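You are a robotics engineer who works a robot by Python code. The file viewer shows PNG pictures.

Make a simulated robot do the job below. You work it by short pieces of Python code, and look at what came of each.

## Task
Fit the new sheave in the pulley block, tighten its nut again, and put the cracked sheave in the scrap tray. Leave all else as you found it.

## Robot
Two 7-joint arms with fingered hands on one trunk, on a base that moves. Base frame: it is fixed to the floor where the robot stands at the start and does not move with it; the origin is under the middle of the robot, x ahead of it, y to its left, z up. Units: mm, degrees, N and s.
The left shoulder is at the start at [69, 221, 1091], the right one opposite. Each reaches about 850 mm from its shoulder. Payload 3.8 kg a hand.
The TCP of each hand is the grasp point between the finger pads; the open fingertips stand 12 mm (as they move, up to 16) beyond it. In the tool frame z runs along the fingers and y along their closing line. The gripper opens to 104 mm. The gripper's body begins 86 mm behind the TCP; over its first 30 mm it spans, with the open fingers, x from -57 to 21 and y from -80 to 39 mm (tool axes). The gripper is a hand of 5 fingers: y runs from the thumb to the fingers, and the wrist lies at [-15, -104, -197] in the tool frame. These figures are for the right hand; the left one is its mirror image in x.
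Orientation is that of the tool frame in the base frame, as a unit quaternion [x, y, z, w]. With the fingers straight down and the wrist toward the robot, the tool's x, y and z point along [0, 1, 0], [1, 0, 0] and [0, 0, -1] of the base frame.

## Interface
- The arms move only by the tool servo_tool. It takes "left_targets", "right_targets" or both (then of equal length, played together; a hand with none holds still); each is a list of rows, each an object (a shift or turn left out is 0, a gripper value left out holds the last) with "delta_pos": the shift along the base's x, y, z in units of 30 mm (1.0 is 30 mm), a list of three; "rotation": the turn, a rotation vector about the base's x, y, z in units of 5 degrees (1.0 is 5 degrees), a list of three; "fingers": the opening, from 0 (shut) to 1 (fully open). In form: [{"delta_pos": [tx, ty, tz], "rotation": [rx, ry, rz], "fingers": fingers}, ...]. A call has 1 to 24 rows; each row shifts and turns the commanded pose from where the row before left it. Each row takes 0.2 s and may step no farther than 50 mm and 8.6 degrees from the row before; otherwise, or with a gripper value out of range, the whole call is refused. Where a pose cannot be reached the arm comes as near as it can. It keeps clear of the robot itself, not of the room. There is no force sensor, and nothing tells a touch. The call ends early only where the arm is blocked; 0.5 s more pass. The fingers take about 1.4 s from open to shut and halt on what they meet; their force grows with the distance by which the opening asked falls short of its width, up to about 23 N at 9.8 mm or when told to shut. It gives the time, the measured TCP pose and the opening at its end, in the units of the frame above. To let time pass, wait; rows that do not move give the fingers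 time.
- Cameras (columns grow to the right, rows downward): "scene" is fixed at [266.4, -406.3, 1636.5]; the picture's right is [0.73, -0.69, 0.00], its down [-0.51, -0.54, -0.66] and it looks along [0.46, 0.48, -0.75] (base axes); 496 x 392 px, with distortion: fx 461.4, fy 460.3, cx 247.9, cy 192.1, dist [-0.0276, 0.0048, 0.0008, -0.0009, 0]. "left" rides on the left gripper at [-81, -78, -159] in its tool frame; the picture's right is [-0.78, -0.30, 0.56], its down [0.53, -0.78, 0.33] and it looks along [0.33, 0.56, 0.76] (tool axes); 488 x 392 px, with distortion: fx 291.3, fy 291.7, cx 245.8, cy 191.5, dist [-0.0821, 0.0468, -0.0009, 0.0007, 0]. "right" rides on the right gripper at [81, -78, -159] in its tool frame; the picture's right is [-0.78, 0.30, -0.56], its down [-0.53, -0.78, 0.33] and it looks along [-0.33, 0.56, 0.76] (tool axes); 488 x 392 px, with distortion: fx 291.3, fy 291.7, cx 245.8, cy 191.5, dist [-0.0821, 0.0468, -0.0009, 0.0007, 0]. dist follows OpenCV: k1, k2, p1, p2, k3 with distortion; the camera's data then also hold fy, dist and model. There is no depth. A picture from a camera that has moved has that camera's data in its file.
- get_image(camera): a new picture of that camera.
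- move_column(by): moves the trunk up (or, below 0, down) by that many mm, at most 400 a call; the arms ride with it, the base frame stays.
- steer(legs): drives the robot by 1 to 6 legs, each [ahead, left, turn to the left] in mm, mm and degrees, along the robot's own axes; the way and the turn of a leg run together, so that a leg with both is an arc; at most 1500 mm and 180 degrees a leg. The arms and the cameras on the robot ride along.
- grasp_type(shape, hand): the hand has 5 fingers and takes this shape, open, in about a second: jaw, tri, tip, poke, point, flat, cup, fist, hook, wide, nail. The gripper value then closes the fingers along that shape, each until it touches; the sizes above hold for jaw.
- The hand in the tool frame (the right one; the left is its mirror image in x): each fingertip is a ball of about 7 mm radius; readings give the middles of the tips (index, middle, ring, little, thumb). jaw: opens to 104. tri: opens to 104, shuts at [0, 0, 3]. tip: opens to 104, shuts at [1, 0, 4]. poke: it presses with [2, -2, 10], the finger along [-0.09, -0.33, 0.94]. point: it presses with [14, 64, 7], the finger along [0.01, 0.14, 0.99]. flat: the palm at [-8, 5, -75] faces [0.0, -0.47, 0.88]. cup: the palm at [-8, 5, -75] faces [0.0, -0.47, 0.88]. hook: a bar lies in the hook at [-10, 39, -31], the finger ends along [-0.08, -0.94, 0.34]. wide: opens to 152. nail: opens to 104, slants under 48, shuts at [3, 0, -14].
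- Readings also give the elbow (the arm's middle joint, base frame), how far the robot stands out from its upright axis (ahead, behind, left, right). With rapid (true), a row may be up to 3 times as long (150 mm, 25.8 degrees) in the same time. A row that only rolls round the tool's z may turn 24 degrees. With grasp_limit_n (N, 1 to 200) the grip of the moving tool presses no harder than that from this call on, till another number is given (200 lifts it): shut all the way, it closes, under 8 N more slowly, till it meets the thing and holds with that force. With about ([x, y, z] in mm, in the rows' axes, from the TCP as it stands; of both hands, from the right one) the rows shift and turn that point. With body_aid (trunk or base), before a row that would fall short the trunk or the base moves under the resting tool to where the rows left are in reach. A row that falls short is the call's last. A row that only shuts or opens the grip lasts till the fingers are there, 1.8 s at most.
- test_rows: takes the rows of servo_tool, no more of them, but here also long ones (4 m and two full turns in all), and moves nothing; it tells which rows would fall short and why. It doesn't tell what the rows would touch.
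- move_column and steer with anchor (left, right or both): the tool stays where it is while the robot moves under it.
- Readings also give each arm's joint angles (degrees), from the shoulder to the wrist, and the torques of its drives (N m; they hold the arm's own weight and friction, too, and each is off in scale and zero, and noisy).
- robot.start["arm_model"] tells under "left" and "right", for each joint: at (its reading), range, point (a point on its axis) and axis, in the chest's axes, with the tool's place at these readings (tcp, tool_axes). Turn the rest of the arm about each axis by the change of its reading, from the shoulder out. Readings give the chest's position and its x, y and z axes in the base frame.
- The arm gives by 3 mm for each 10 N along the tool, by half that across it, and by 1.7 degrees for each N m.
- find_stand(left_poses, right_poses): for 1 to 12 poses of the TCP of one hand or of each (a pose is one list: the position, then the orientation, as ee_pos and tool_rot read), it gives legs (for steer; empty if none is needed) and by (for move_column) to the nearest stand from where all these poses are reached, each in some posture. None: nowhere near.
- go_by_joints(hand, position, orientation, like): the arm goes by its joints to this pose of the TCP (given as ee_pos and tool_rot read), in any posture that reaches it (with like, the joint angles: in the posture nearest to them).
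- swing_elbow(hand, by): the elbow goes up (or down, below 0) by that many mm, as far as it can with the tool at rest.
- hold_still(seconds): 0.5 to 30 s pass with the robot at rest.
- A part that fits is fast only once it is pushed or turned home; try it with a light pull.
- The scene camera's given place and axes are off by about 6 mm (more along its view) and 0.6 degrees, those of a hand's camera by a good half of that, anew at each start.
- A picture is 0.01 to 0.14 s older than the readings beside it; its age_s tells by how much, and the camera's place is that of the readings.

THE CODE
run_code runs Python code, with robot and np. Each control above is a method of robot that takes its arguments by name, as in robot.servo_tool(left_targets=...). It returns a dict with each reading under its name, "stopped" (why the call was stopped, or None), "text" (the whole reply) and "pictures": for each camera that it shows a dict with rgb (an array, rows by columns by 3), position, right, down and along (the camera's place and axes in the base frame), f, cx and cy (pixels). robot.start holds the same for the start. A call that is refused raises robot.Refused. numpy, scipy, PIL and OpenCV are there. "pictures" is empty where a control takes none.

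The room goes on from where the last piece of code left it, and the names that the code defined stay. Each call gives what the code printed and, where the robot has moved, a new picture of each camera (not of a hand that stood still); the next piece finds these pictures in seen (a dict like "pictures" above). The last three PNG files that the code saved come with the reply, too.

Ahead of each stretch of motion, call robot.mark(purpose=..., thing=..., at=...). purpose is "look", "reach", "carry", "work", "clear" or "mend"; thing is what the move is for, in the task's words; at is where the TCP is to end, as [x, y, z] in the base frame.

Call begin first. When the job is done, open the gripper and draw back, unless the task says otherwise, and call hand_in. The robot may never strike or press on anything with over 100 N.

Request:
begin()

```text
The code runs in /workdir/runs/start0.
time_s: 0.0
left_ee_pos: [563.6, 206.9, 1047.7]
left_tool_rot: [0.708, 0.707, -0.001, 0.0]
left_width: 103.9
left_shape: jaw
left_fingertips: [[-6.0, 57.9, 2.3], [11.2, 59.1, 4.2], [28.4, 59.7, 0.7], [42.6, 57.2, -19.5], [0.1, -59.0, 2.7]]
left_joint angles: [80.5, 42.4, -35.9, 106.6, 53.2, -105.3, 39.0]
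left_joint torques: [9.46, 1.43, 8.05, 1.64, -0.41, 0.46, 0.13]
left_elbow: [289.9, 403.3, 1031.9]
right_ee_pos: [475.9, -212.8, 1113.7]
right_tool_rot: [0.708, 0.707, 0.0, 0.0]
right_width: 103.3
right_shape: jaw
right_fingertips: [[6.0, 57.3, 2.5], [-11.0, 58.6, 3.9], [-27.8, 59.9, 0.7], [-43.4, 57.1, -18.7], [0.0, -58.5, 1.1]]
right_joint angles: [92.2, 51.6, -36.8, 117.5, -109.3, 113.1, -131.2]
right_joint torques: [15.88, 1.07, 8.48, -0.58, -0.58, -0.78, 0.03]
right_elbow: [266.3, -438.9, 1080.6]
trunk travel left (down, up): [-175.0, 281.0]
robot x, y, heading: [1.5, -0.8, -0.1]
stands out: [639.0, 316.0, 485.0, 519.0]
chest position: [29.3, -0.2, 1099.2]
chest axes: [[0.9785, 0.0, -0.2062], [0.0, 1.0, 0.0], [0.2062, 0.0, 0.9785]]
at 0 s; pictures: scene, right, left
```

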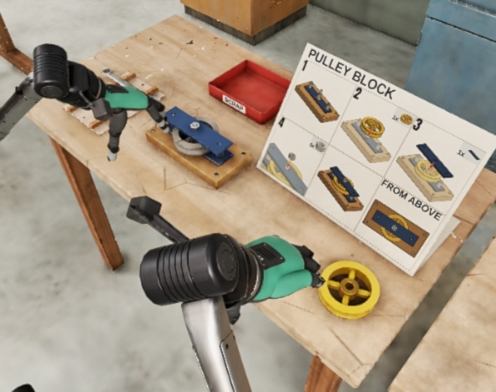

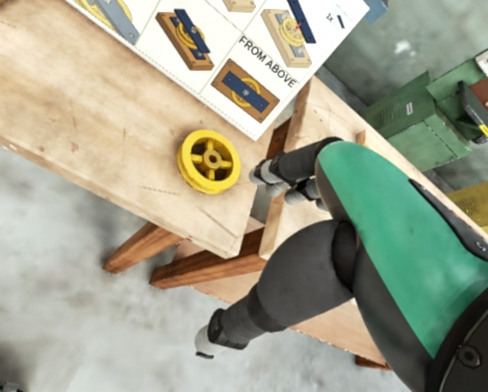

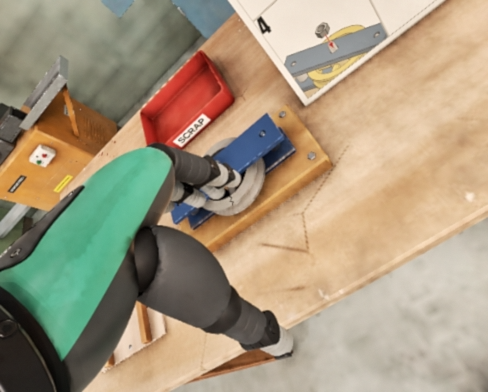

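```python
import cv2, json
from PIL import Image
st=robot.start
print(st.keys())
for k,v in st['pictures'].items():
    print(k,{a:b for a,b in v.items() if a!='rgb'})
print(st['arm_model'])
def crop(p,box,s,name):
    im=Image.fromarray(p['rgb']).crop(box)
    im=im.resize((im.width*s,im.height*s),Image.BICUBIC); im.save(name)
P=st['pictures']
crop(P['scene'],(40,40,290,210),5,'a.png')
crop(P['scene'],(250,35,496,290),5,'b.png')
crop(P['left'],(120,0,400,270),4,'c.png')
```

```text
dict_keys(['stopped', 'text', 'time_s', 'left_ee_pos', 'left_tool_rot', 'left_width', 'left_shape', 'left_fingertips', 'left_joint angles', 'left_joint torques', 'left_elbow', 'right_ee_pos', 'right_tool_rot', 'right_width', 'right_shape', 'right_fingertips', 'right_joint angles', 'right_joint torques', 'right_elbow', 'trunk travel left (down, up)', 'robot x, y, heading', 'stands out', 'chest position', 'chest axes', 'pictures', 'arm_model'])
scene {'position': array([ 266.4, -406.3, 1636.5]), 'right': array([ 0.7278, -0.6857,  0.    ]), 'down': array([-0.5129, -0.5444, -0.6637]), 'along': array([ 0.4551,  0.4831, -0.748 ]), 'f': 461.4, 'cx': 247.9, 'cy': 192.1, 'fy': 460.3, 'dist': array([-0.0276,  0.0048,  0.0008, -0.0009,  0.    ]), 'model': 'radial', 'age_s': 0.085}
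right {'position': array([ 397.7, -130.9, 1272.4]), 'right': array([ 0.297 , -0.7757,  0.5568]), 'down': array([-0.7769, -0.5354, -0.3314]), 'along': array([ 0.5551, -0.3341, -0.7617]), 'f': 291.3, 'cx': 245.8, 'cy': 191.5, 'fy': 291.7, 'dist': array([-0.0821,  0.0468, -0.0009,  0.0007,  0.    ]), 'model': 'radial', 'age_s': 0.047}
left {'position': array([ 484.7,  125.3, 1205.7]), 'right': array([-0.2963, -0.7759, -0.5568]), 'down': array([-0.7778,  0.5344, -0.3308]), 'along': array([ 0.5542,  0.3351, -0.762 ]), 'f': 291.3, 'cx': 245.8, 'cy': 191.5, 'fy': 291.7, 'dist': array([-0.0821,  0.0468, -0.0009,  0.0007,  0.    ]), 'model': 'radial', 'age_s': 0.027}
{'left': {'at': [80.52, 42.41, -35.9, 106.59, 53.23, -105.3, 39.04], 'range': [[-66.0, 170.0], [-23.0, 147.0], [-147.0, 147.0], [2.0, 144.0], [-164.0, 164.0], [-115.0, 115.0], [-172.0, 172.0]], 'point': [[39.6, 152.1, 0.2], [39.6, 221.1, 0.2], [103.4, 280.2, -10.4], [267.8, 405.2, -13.5], [323.6, 356.9, 66.7], [389.1, 221.4, 231.3], [430.6, 221.4, 195.1]], 'axis': [[0.0, -1.0, 0.0], [0.1644, 0.0, 0.9864], [-0.7283, -0.6744, 0.1214], [0.4424, -0.5981, -0.6683], [-0.2936, 0.6075, -0.7381], [-0.414, -0.7767, -0.4747], [-0.7536, 0.0, 0.6573]], 'slides': [False, False, False, False, False, False, False], 'tcp': [532.0, 206.4, 59.8], 'tool_axes': [[0.0, 1.0, 0.0], [0.9785, 0.0, 0.2063], [0.2063, 0.0, -0.9785]]}, 'right': {'at': [92.22, 51.65, -36.84, 117.54, -109.32, 113.12, -131.17], 'range': [[-66.0, 170.0], [-23.0, 147.0], [-147.0, 147.0], [2.0, 144.0], [-164.0, 164.0], [-115.0, 115.0], [-172.0, 172.0]], 'point': [[39.6, -152.1, 0.2], [39.6, -221.1, 0.2], [93.9, -289.8, 2.3], [233.7, -439.1, 31.5], [266.6, -381.9, 118.2], [289.4, -227.5, 277.5], [330.9, -227.5, 241.4]], 'axis': [[0.0, -1.0, 0.0], [0.039, 0.0, -0.9992],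 [0.62, -0.7842, 0.0242], [-0.6505, -0.4966, 0.5746], [0.1021, 0.6925, 0.7142], [-0.495, 0.6581, -0.5673], [0.7535, -0.0001, -0.6575]], 'slides': [False, False, False, False, False, False, False], 'tcp': [432.3, -212.5, 106.0], 'tool_axes': [[0.0, 1.0, -0.0002], [0.9785, 0.0, 0.206], [0.206, -0.0002, -0.9785]]}}
at 0 s; pictures: a.png, b.png, c.png
```

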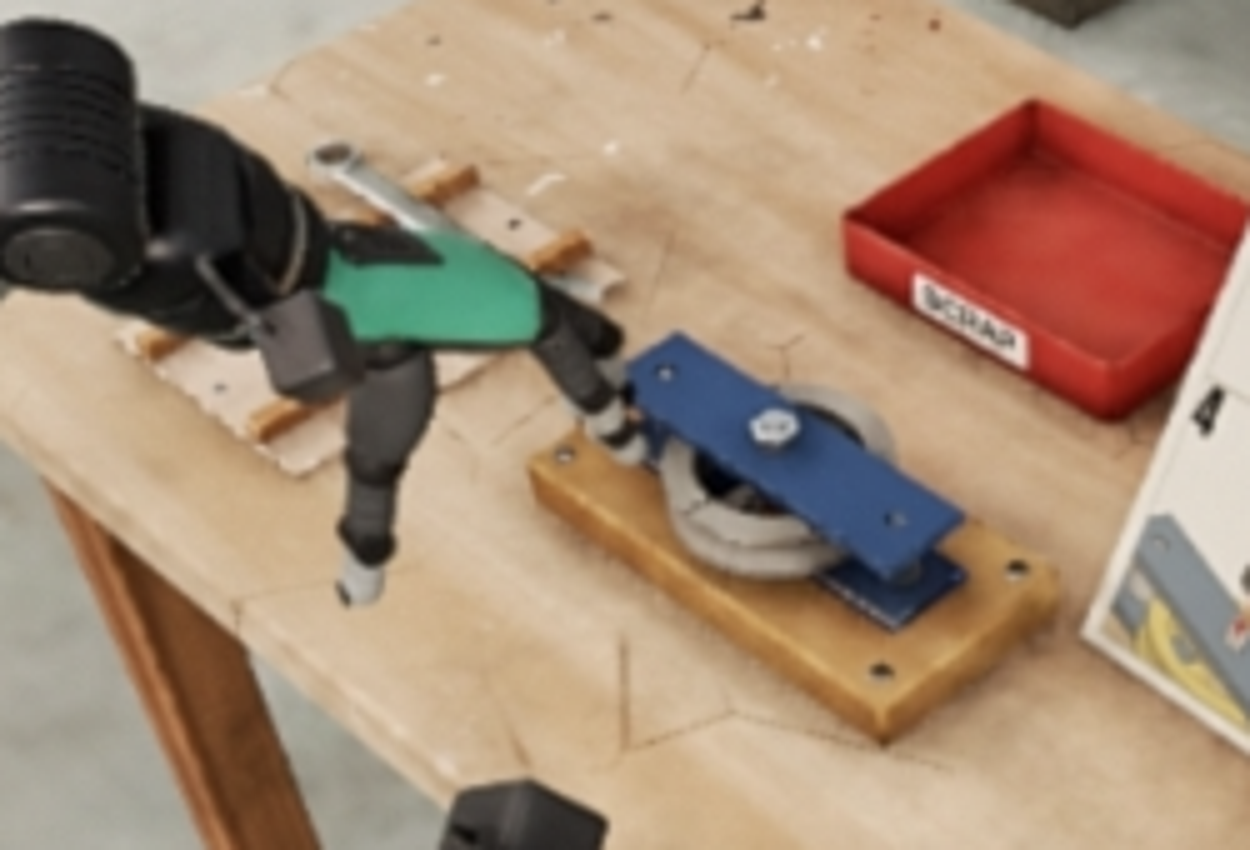

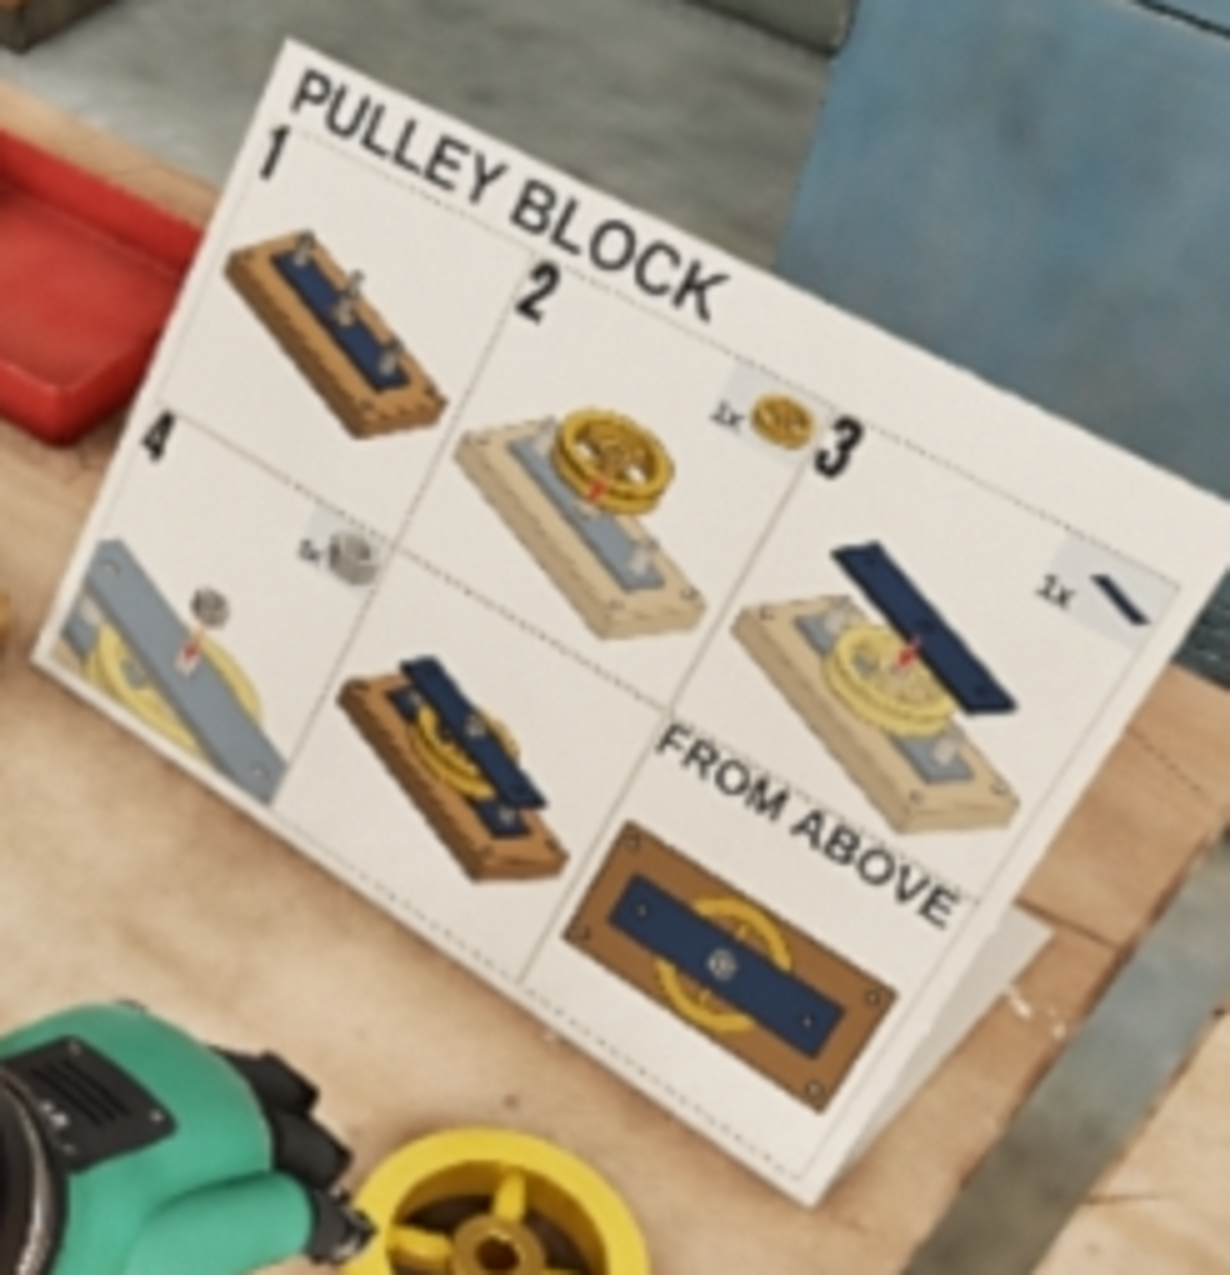

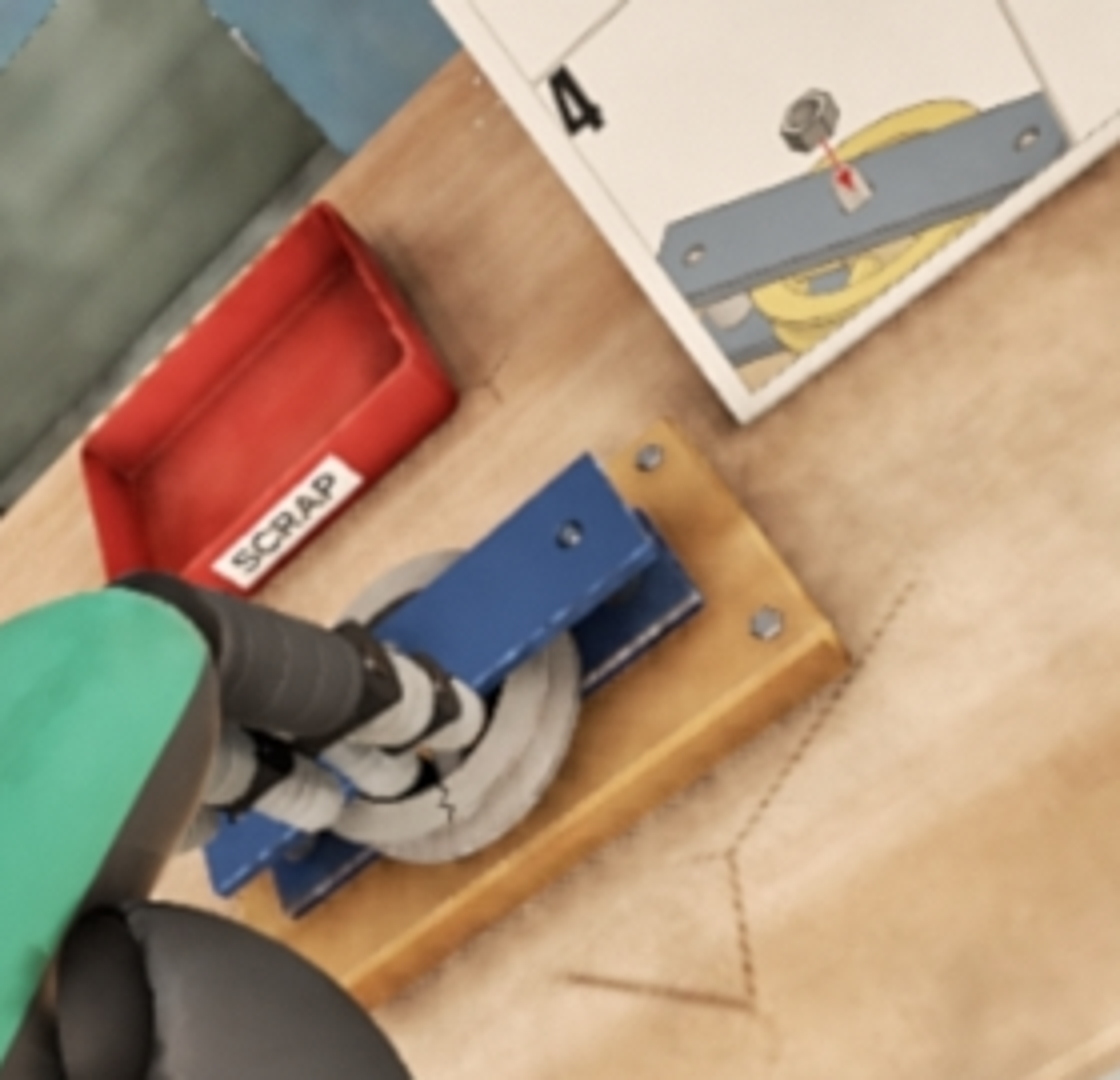

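```python
from scipy.spatial.transform import Rotation as Ro
np.set_printoptions(precision=1,suppress=True,linewidth=150)
def Kof(p): return np.array([[p['f'],0,p['cx']],[0,p['fy'],p['cy']],[0,0,1.]])
def Rof(p):
    M=np.array([p['right'],p['down'],p['along']],float)
    u,s,vt=np.linalg.svd(M); return u@vt
def ray(p,uv):
    n=cv2.undistortPoints(np.array([[uv]],float),Kof(p),np.array(p['dist'],float))[0,0]
    d=Rof(p).T@np.array([n[0],n[1],1]); return np.array(p['position'],float),d/np.linalg.norm(d)
def proj(p,X):
    X=np.atleast_2d(np.array(X,float)); Y=(X-p['position'])@Rof(p).T
    uv,_=cv2.projectPoints(Y,np.zeros(3),np.zeros(3),Kof(p),np.array(p['dist'],float)); return uv[:,0].squeeze()
def onz(p,uv,z):
    o,d=ray(p,uv); return o+d*(z-o[2])/d[2]
def tri(*obs):
    A=np.zeros((3,3));b=np.zeros(3)
    rs=[ray(p,uv) for p,uv in obs]
    for o,d in rs:
        M=np.eye(3)-np.outer(d,d);A+=M;b+=M@o
    X=np.linalg.solve(A,b)
    return X,np.array([np.linalg.norm(np.cross(X-o,d)) for o,d in rs])
def cp(x,y,box,s): return ((x+.5)/s-.5+box[0],(y+.5)/s-.5+box[1])
A=lambda x,y:cp(x,y,(40,40),5)
B=lambda x,y:cp(x,y,(250,35),5)
C=lambda x,y:cp(x,y,(120,0),4)
pts={'screwFR':(A(1016,568),C(650,457)),'screwNR':(A(881,669),C(766,623)),'holeR':(A(895,519),C(569,533)),
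'plateFR':(A(964,518),C(588,453)),'plateNR':(A(886,572),C(655,548)),'baseNRbot':(A(884,742),C(848,660)),'card':(A(1083,637),C(742,424)),
'trayFL':(A(1034,101),C(83,447)),'lowNR':(A(895,628),C(703,601))}
for k,(a,c) in pts.items(): print(k,tri((P['scene'],a),(P['left'],c)))
print('sheave',tri((P['scene'],(349.5,285.5)),(P['right'],(212.5,159.5))))
crop(P['right'],(150,100,290,220),8,'a.png')
crop(P['scene'],(300,240,400,340),10,'b.png')
crop(P['left'],(60,260,220,392),7,'c.png')
```

```text
screwFR (array([787.9, 165.3, 897.7]), array([1.9, 1.9]))
screwNR (array([700.5, 160. , 896.6]), array([2., 2.]))
holeR (array([741.4, 193.6, 939.2]), array([1.4, 1.4]))
plateFR (array([767.6, 176.6, 935.6]), array([0.7, 0.7]))
plateNR (array([717.5, 172.4, 936.9]), array([1.5, 1.5]))
baseNRbot (array([688.8, 146.3, 868.8]), array([1.5, 1.5]))
card (array([800.5, 133. , 868.2]), array([1.2, 1.2]))
trayFL (array([1048.1,  428.4,  910. ]), array([2.3, 2.3]))
lowNR (array([720.9, 173.8, 898.1]), array([2.1, 2.1]))
sheave (array([ 695.7, -220.8,  889.6]), array([3.1, 3.1]))
at 0 s; pictures: a.png, b.png, c.png
```

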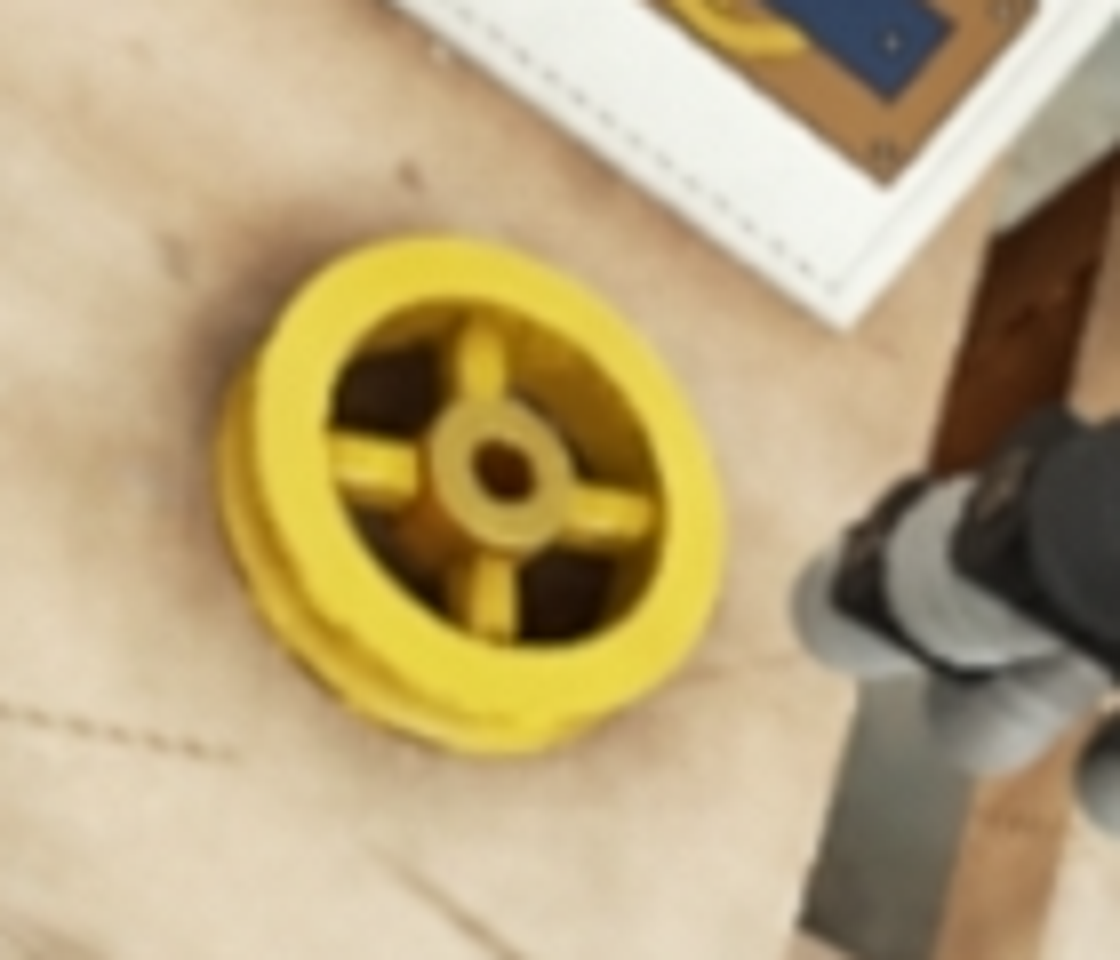

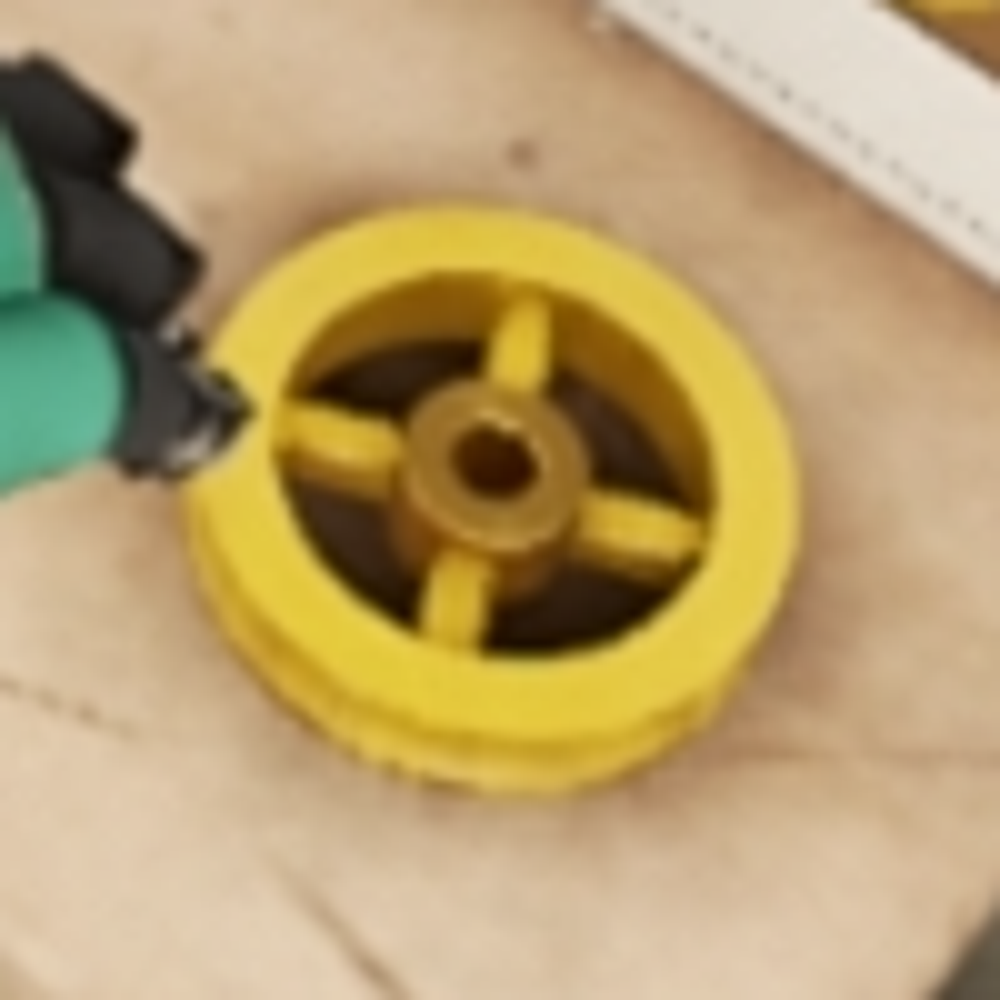

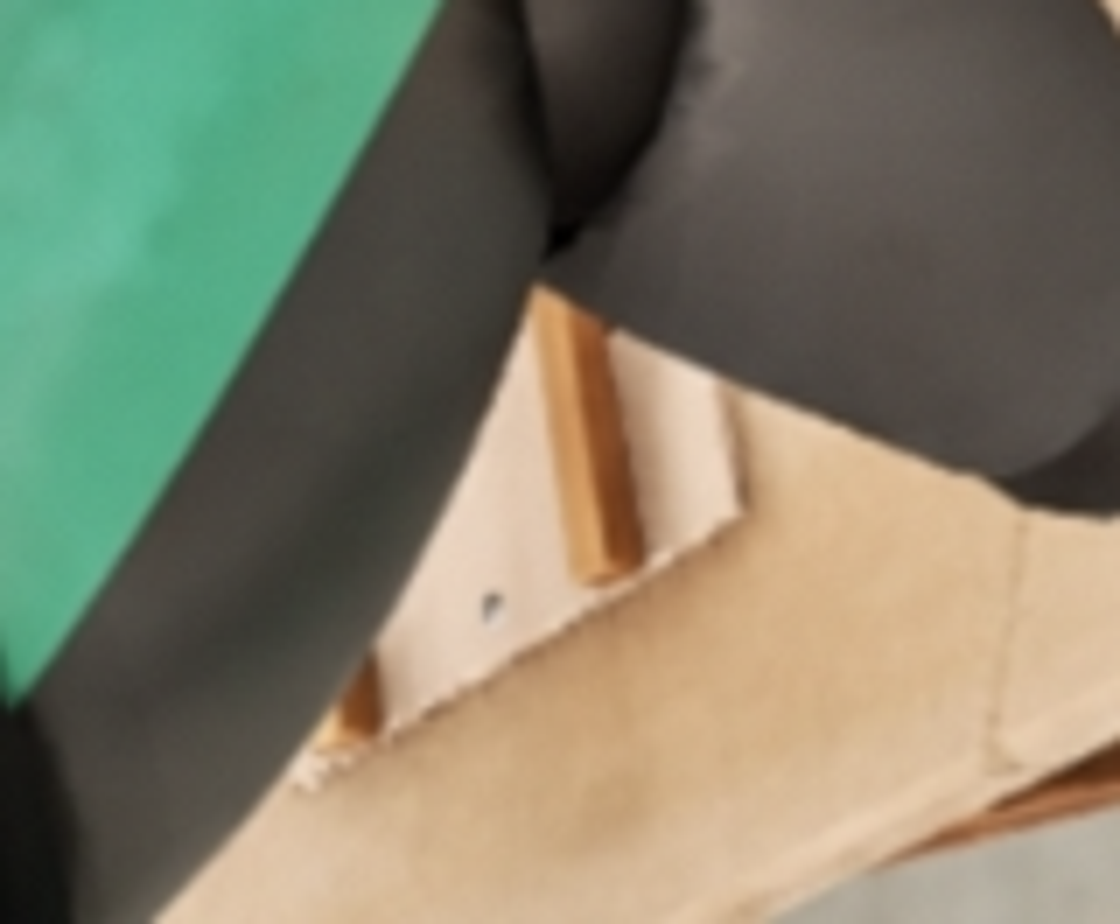

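```python
def ortho(p,z,x0,x1,y0,y1,s,name=None,grid=50):
    # picture: up = +x, left=+y
    xs=np.arange(x1,x0,-1/s); ys=np.arange(y1,y0,-1/s)
    XX,YY=np.meshgrid(xs,ys,indexing='ij')
    Pw=np.stack([XX,YY,np.full_like(XX,z)],-1).reshape(-1,3)
    Y=(Pw-p['position'])@Rof(p).T
    x=Y[:,0]/Y[:,2];y=Y[:,1]/Y[:,2];r2=x*x+y*y;k1,k2,p1,p2,k3=p['dist']
    f=1+k1*r2+k2*r2*r2
    u=p['f']*(x*f+2*p1*x*y+p2*(r2+2*x*x))+p['cx'];v=p['fy']*(y*f+p1*(r2+2*y*y)+2*p2*x*y)+p['cy']
    u[Y[:,2]<=0]=-100
    im=cv2.remap(np.ascontiguousarray(p['rgb']),u.reshape(XX.shape).astype('f4'),v.reshape(XX.shape).astype('f4'),cv2.INTER_CUBIC)
    if grid:
        ov=im.copy()
        for gx in np.arange(np.ceil(x0/grid)*grid,x1,grid):
            r=int(round((x1-gx)*s));cv2.line(ov,(0,r),(im.shape[1],r),(0,255,255),1);cv2.putText(im,'%d'%gx,(2,r-2),0,.45,(255,0,255),1)
        for gy in np.arange(np.ceil(y0/grid)*grid,y1,grid):
            c=int(round((y1-gy)*s));cv2.line(ov,(c,0),(c,im.shape[0]),(0,255,255),1);cv2.putText(im,'%d'%gy,(c+2,12),0,.45,(255,0,255),1)
        im=cv2.addWeighted(im,.75,ov,.25,0)
    if name: Image.fromarray(im).save(name)
    return im
ortho(P['scene'],868,450,1200,-400,850,1.1,'a.png');
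print(onz(P['scene'],A(773,426),950), onz(P['scene'],A(665,373),938),onz(P['scene'],A(895,519),938),onz(P['scene'],A(333,155),890))
```

```text
[736.2 271.6 950. ] [731.5 349.3 938. ] [743.8 195.9 938. ] [745.1 688.6 890. ]
at 0 s; pictures: a.png
```

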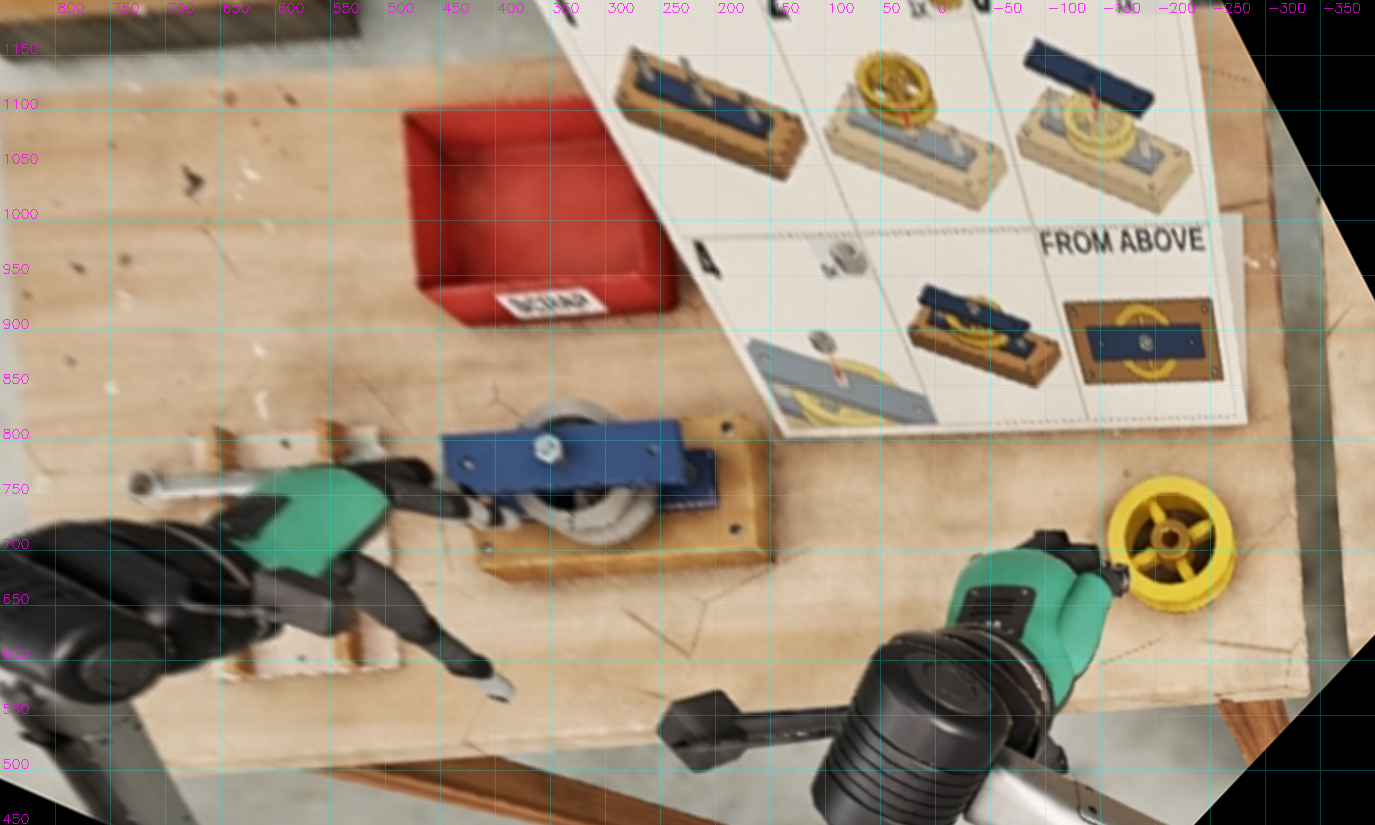

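```python
from scipy.optimize import least_squares
AM=st['arm_model']
def fk(h,q,full=False):
    m=AM[h];R=np.eye(3);t=np.zeros(3);pts=[]
    for i in range(7):
        a=np.array(m['axis'][i]);a=a/np.linalg.norm(a);p=np.array(m['point'][i])
        pts.append(R@p+t)
        Ri=Ro.from_rotvec(a*np.radians(q[i]-m['at'][i])).as_matrix()
        t=R@(p-Ri@p)+t;R=R@Ri
    T=R@np.array(m['tcp'])+t;RT=R@np.array(m['tool_axes']).T
    return (T,RT,pts) if full else (T,RT)
R0=np.array([[0,1,0],[1,0,0],[0,0,-1.]]).T
def Rz(a): return Ro.from_euler('z',a,degrees=True).as_matrix()
def Ry(a): return Ro.from_euler('y',a,degrees=True).as_matrix()
def Rx(a): return Ro.from_euler('x',a,degrees=True).as_matrix()
def down(yaw,pitch=0): return Rz(yaw)@Ry(-pitch)@R0
def quat(R): return Ro.from_matrix(R).as_quat().tolist()
def ik(h,pos,R,q0,cpos,cax):
    Rc=np.array(cax).T;pl=Rc.T@(np.array(pos)-cpos);Rl=Rc.T@R
    rg=np.array(AM[h]['range']);lo=rg[:,0]+3;hi=rg[:,1]-3;q0=np.clip(q0,lo+.1,hi-.1)
    def f(q):
        T,RT=fk(h,q);return np.r_[T-pl,200*Ro.from_matrix(RT@Rl.T).as_rotvec(),0.02*(q-q0)]
    s=least_squares(f,q0,bounds=(lo,hi),max_nfev=60)
    return s.x,np.linalg.norm(s.fun[:6])
cax=st['chest axes'];c0=np.array(st['chest position'])
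import time;t0=time.time()
for bx,by in [(120,150),(120,260),(160,330)]:
  for dz in [0,100]:
    for h in ['left','right']:
        cpos=c0+[bx,by,dz];q=np.array(AM[h]['at'])
        y0=-40 if h=='left' else 40
        q,e=ik(h,[737,272,950],down(y0),q,cpos,cax);res=[]
        for sg in(-1,1):
            qq=q.copy();y=y0
            while abs(y-y0)<200:
                q2,e2=ik(h,[737,272,950],down(y+sg*15),qq,cpos,cax)
                if e2>2 or abs(q2-qq).max()>45:break
                qq=q2;y+=sg*15
            res.append(y)
        print(bx,by,dz,h,q,round(e,1),res)
print(time.time()-t0)
```

```text
120 150 0 left [ 73.5  32.  -39.3  89.6  62.5 -84.3  -1.2] 0.0 [-115, 110]
120 150 0 right [  89.9    2.1  -61.3   67.1 -124.3   74.9 -162.7] 0.0 [-35, 40]
120 150 100 left [ 63.7  34.3 -43.1  90.   59.2 -72.7  -3.2] 0.0 [-115, 110]
120 150 100 right [  80.7    3.6  -65.9   67.6 -129.5   65.8 -162.2] 0.0 [-35, 40]
120 260 0 left [ 78.7  19.  -47.2  84.6  55.5 -82.9   8.2] 0.0 [-115, 80]
120 260 0 right [  84.7   19.3  -56.2   82.4 -119.9   78.  -167.4] 0.0 [-80, 40]
120 260 100 left [ 69.3  21.3 -51.4  84.9  51.2 -72.3   7.1] 0.0 [-115, 80]
120 260 100 right [  75.7   21.2  -60.7   82.8 -125.    68.  -167.7] 0.0 [-80, 40]
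160 330 0 left [ 79.4  13.  -52.1  88.7  51.2 -84.5  18.5] 0.0 [-115, 65]
160 330 0 right [  78.8   33.3  -51.4   98.6 -116.    80.8 -166.8] 0.0 [-110, 40]
160 330 100 left [ 69.9  15.6 -57.   89.1  45.5 -74.3  18. ] 0.0 [-130, 80]
160 330 100 right [  69.6   35.8  -56.7   98.9 -122.    69.4 -167.5] 0.0 [-125, 40]
10.077240228652954
at 0 s; pictures: none, as the robot has not moved
```

```python
pz=lambda p,R:list(map(float,p))+quat(R)
r=robot.find_stand(left_poses=[pz([735,580,890],down(4)),pz([800,350,950],down(-45)),pz([680,350,950],down(45))],right_poses=[pz([737,272,950],down(0)),pz([737,272,950],down(120)),pz([695,-220,880],down(0))])
print(r['text'])
r=robot.find_stand(left_poses=[pz([735,580,890],down(4)),pz([985,335,900],down(0,10))],right_poses=[pz([737,272,950],down(0)),pz([737,272,950],down(120)),pz([695,-220,880],down(0))])
print(r['text'])
r=robot.find_stand(right_poses=[pz([985,335,900],down(30,10)),pz([737,272,950],down(0)),pz([737,272,950],down(120)),pz([695,-220,880],down(0))])
print(r['text'])
crop(P['scene'],(0,200,330,392),4,'a.png')
crop(P['right'],(0,150,330,392),3,'b.png')
```

```text
legs: [[300.0, 225.0, 0.0]]
by: 0.0
legs: [[300.0, 225.0, 0.0]]
by: 0.0
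legs: [[375.0, 225.0, 0.0]]
by: 0.0
at 0 s; pictures: scene, a.png, b.png
```

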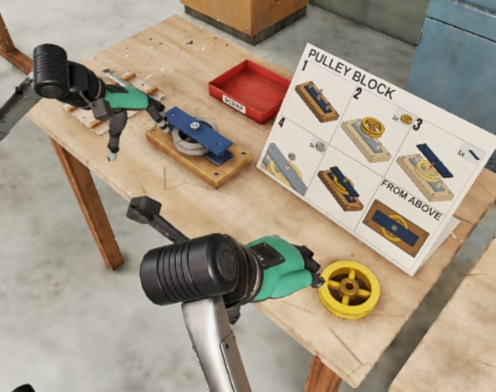

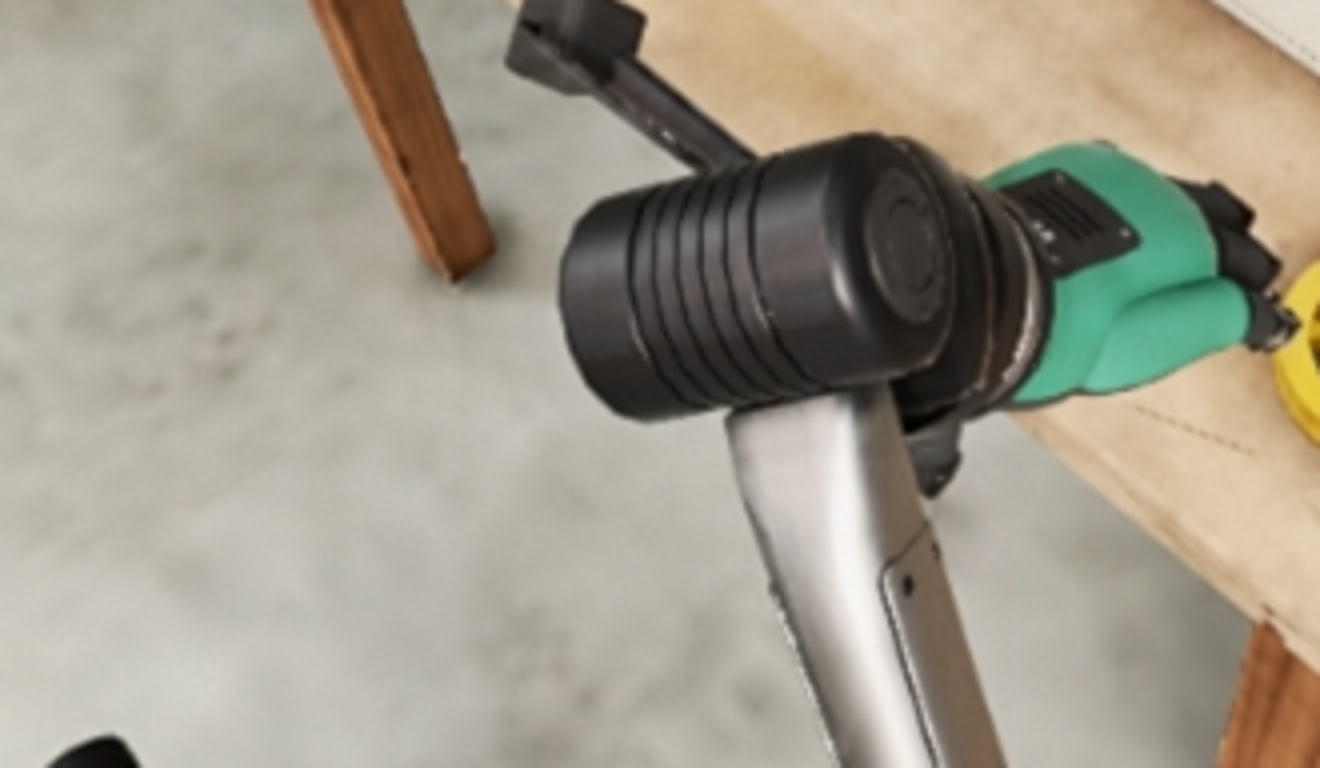

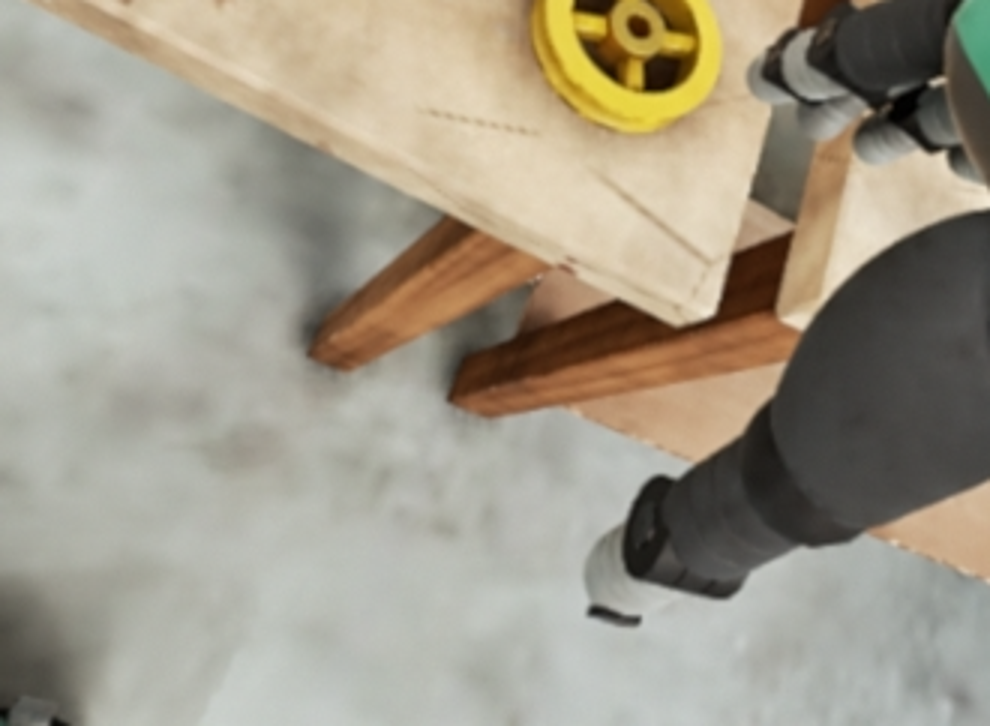

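```python
LOG=[]
def keep(r,tag=''):
    global cur
    if 'left_ee_pos' in r: cur=r
    LOG.append((tag,r)); return r
def brief(r,hs=('left','right')):
    print('t',r['time_s'],'stopped',r['stopped'])
    for h in hs:
        R=Ro.from_quat(r[h+'_tool_rot']).as_matrix()
        e=Ro.from_matrix(R@R0.T).as_euler('ZYX',degrees=True)
        print(h,r[h+'_ee_pos'],'ypr',e,'w',r[h+'_width'],'q',r[h+'_joint angles'],'tq',r[h+'_joint torques'])
robot.mark(purpose='reach',thing='spanner',at=[735,585,890])
r=keep(robot.steer(legs=[[210,230,0]]),'steer1')
print(r['text'])
```

```text
time_s: 2.5
left_ee_pos: [767.2, 432.1, 1047.8]
left_tool_rot: [0.708, 0.707, -0.001, 0.0]
left_width: 103.9
left_shape: jaw
left_fingertips: [[-6.0, 57.9, 2.3], [11.2, 59.1, 4.2], [28.4, 59.7, 0.7], [42.6, 57.2, -19.5], [0.1, -59.0, 2.7]]
left_joint angles: [80.6, 42.3, -35.9, 106.5, 53.2, -105.3, 39.0]
left_joint torques: [8.85, 0.79, 8.51, 2.16, -0.52, 0.41, 0.13]
left_elbow: [494.1, 634.0, 1031.0]
right_ee_pos: [678.5, 13.2, 1113.9]
right_tool_rot: [0.708, 0.707, 0.0, 0.0]
right_width: 103.3
right_shape: jaw
right_fingertips: [[6.0, 57.3, 2.5], [-11.0, 58.6, 3.9], [-27.8, 59.9, 0.7], [-43.4, 57.1, -18.7], [0.0, -58.5, 1.1]]
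right_joint angles: [92.2, 51.7, -36.8, 117.5, -109.3, 113.1, -131.2]
right_joint torques: [15.14, 1.26, 8.46, -0.04, -0.6, -0.93, 0.05]
right_elbow: [468.6, -210.8, 1081.9]
trunk travel left (down, up): [-175.0, 281.0]
robot x, y, heading: [207.3, 228.2, -0.3]
stands out: [639.0, 346.0, 484.0, 520.0]
chest position: [233.4, 225.5, 1099.5]
chest axes: [[0.9787, 0.0007, -0.2052], [-0.0005, 1.0, 0.0009], [0.2052, -0.0007, 0.9787]]
at 2 s; pictures: scene, right, left
```

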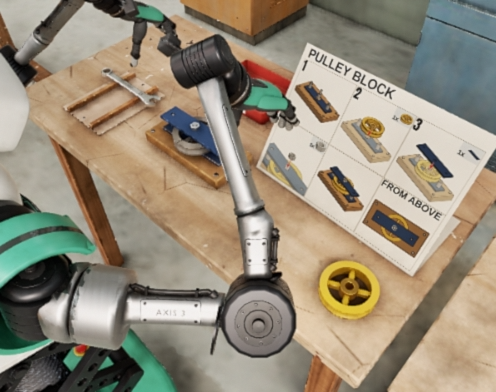

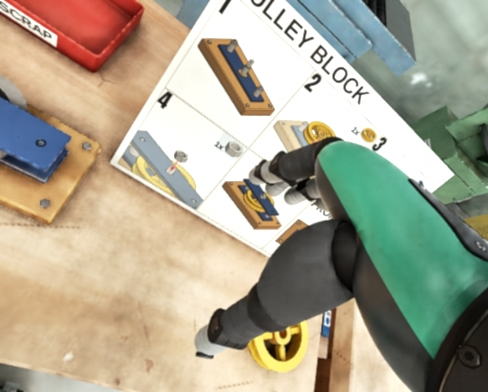

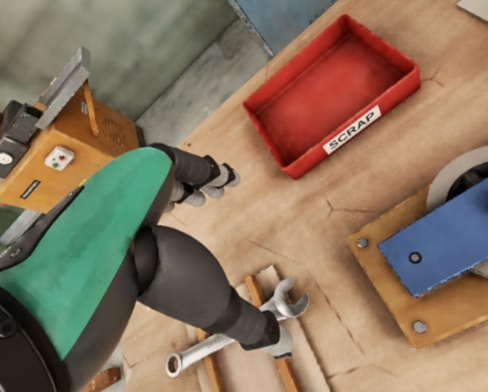

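```python
P1=dict(seen)
crop(P1['scene'],(55,50,235,190),7,'a.png')
crop(P1['left'],(150,255,330,392),7,'b.png')
crop(P1['right'],(0,20,280,240),4,'c.png')
```

```text
at 2 s; pictures: a.png, b.png, c.png
```

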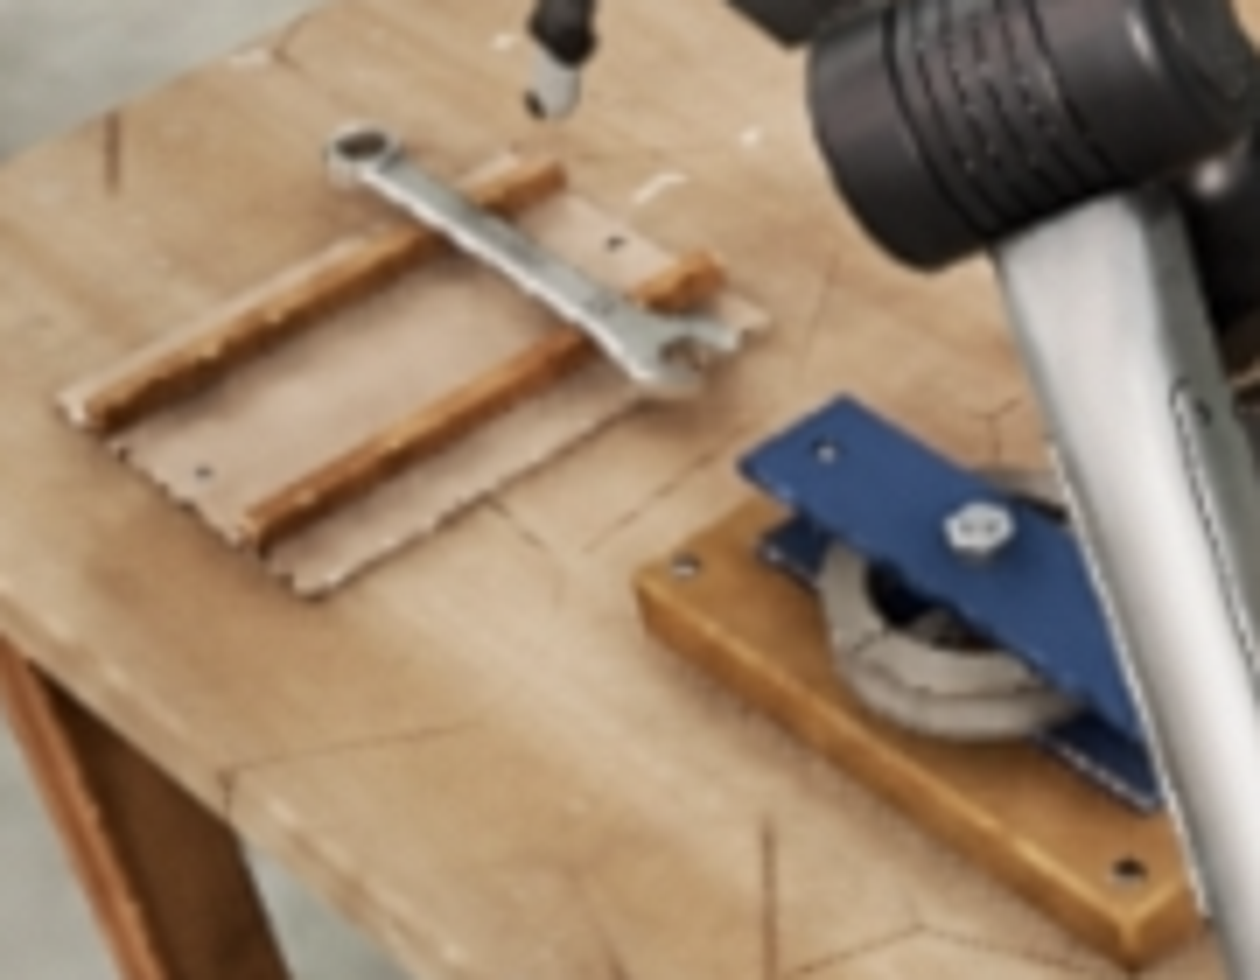

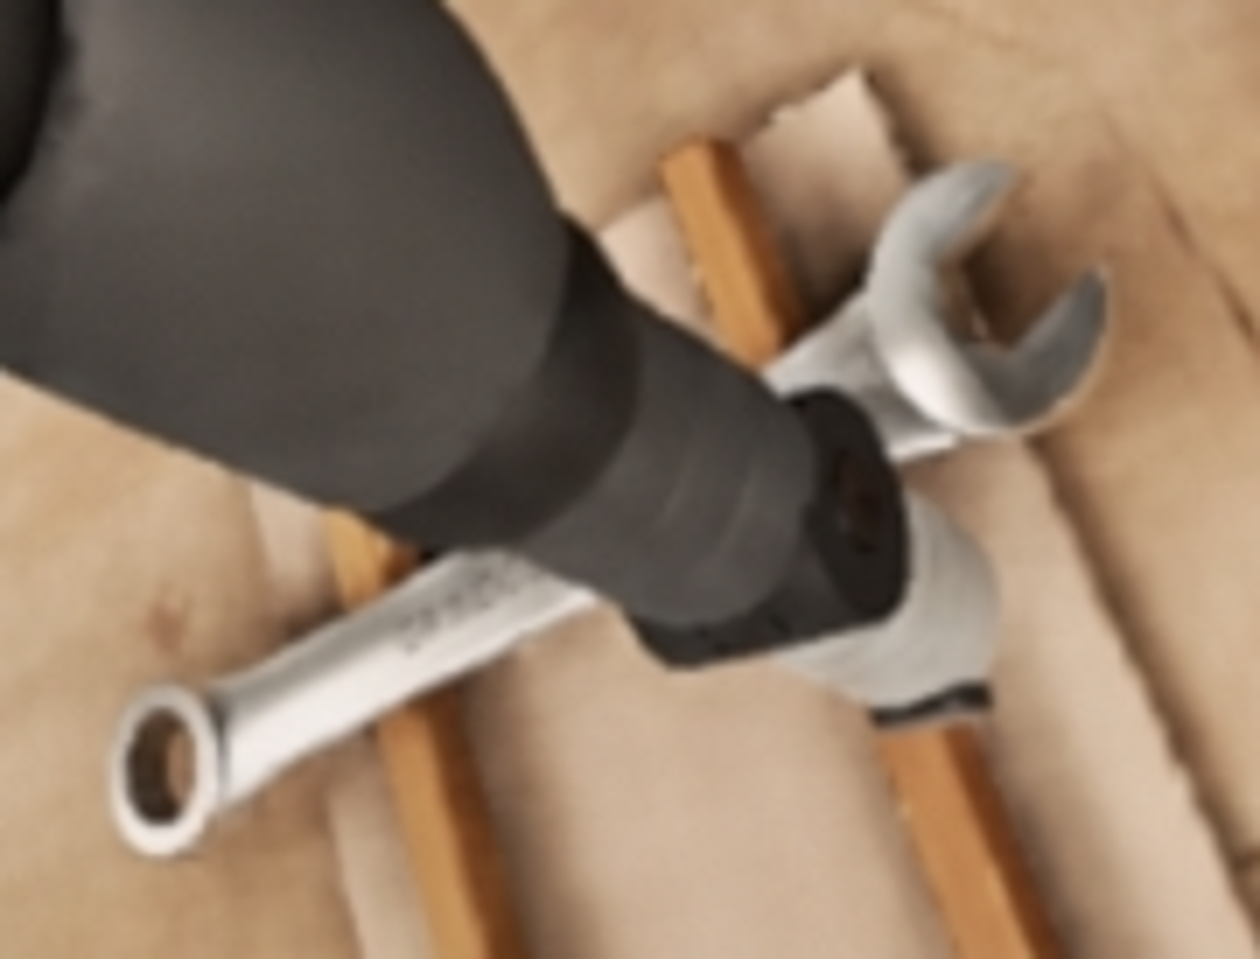

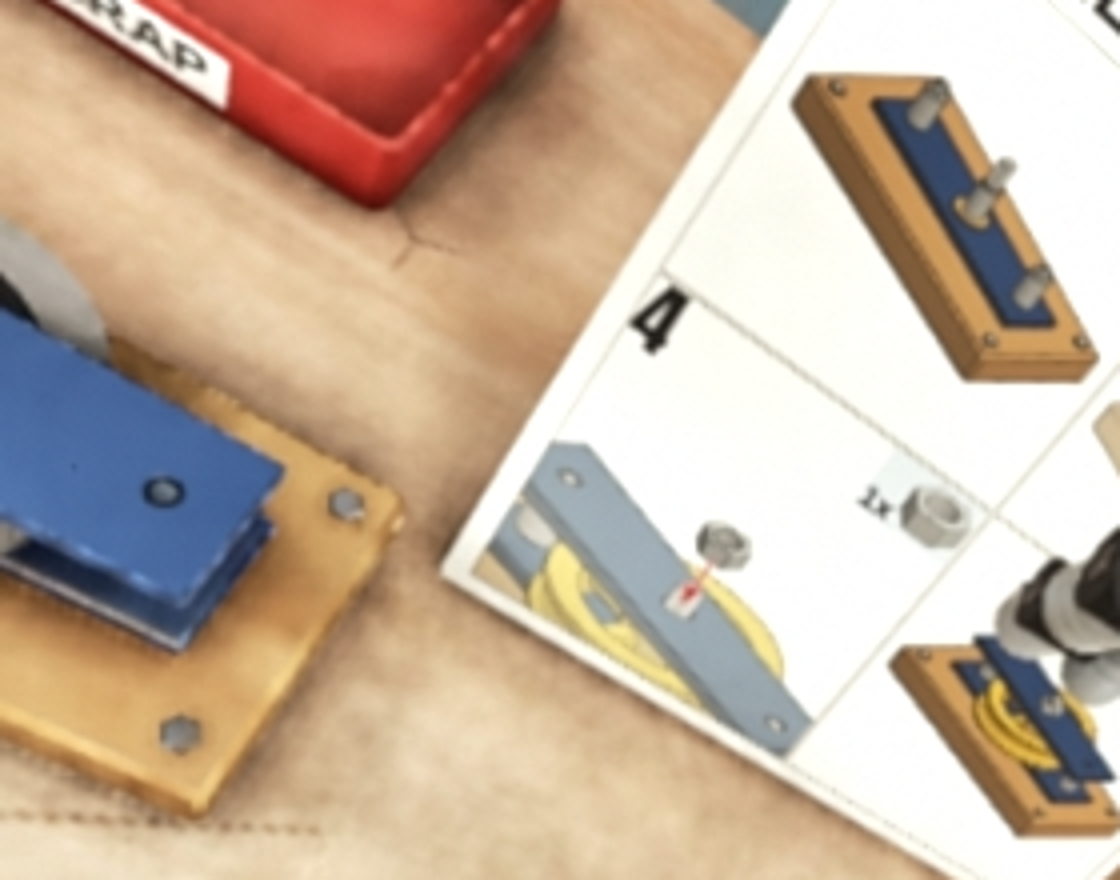

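```python
crop(P1['left'],(320,130,488,360),5,'a.png')
crop(P1['left'],(230,0,488,190),5,'b.png')
crop(P1['right'],(0,0,200,120),6,'c.png')
print({k:v for k,v in P1['left'].items() if k!='rgb'})
```

```text
{'position': array([ 687.7,  350.1, 1206.8]), 'right': array([-0.3, -0.8, -0.6]), 'down': array([-0.8,  0.5, -0.3]), 'along': array([ 0.6,  0.3, -0.8]), 'f': 291.3, 'cx': 245.8, 'cy': 191.5, 'fy': 291.7, 'dist': array([-0.1,  0. , -0. ,  0. ,  0. ]), 'model': 'radial', 'age_s': 0.029}
at 2 s; pictures: a.png, b.png, c.png
```

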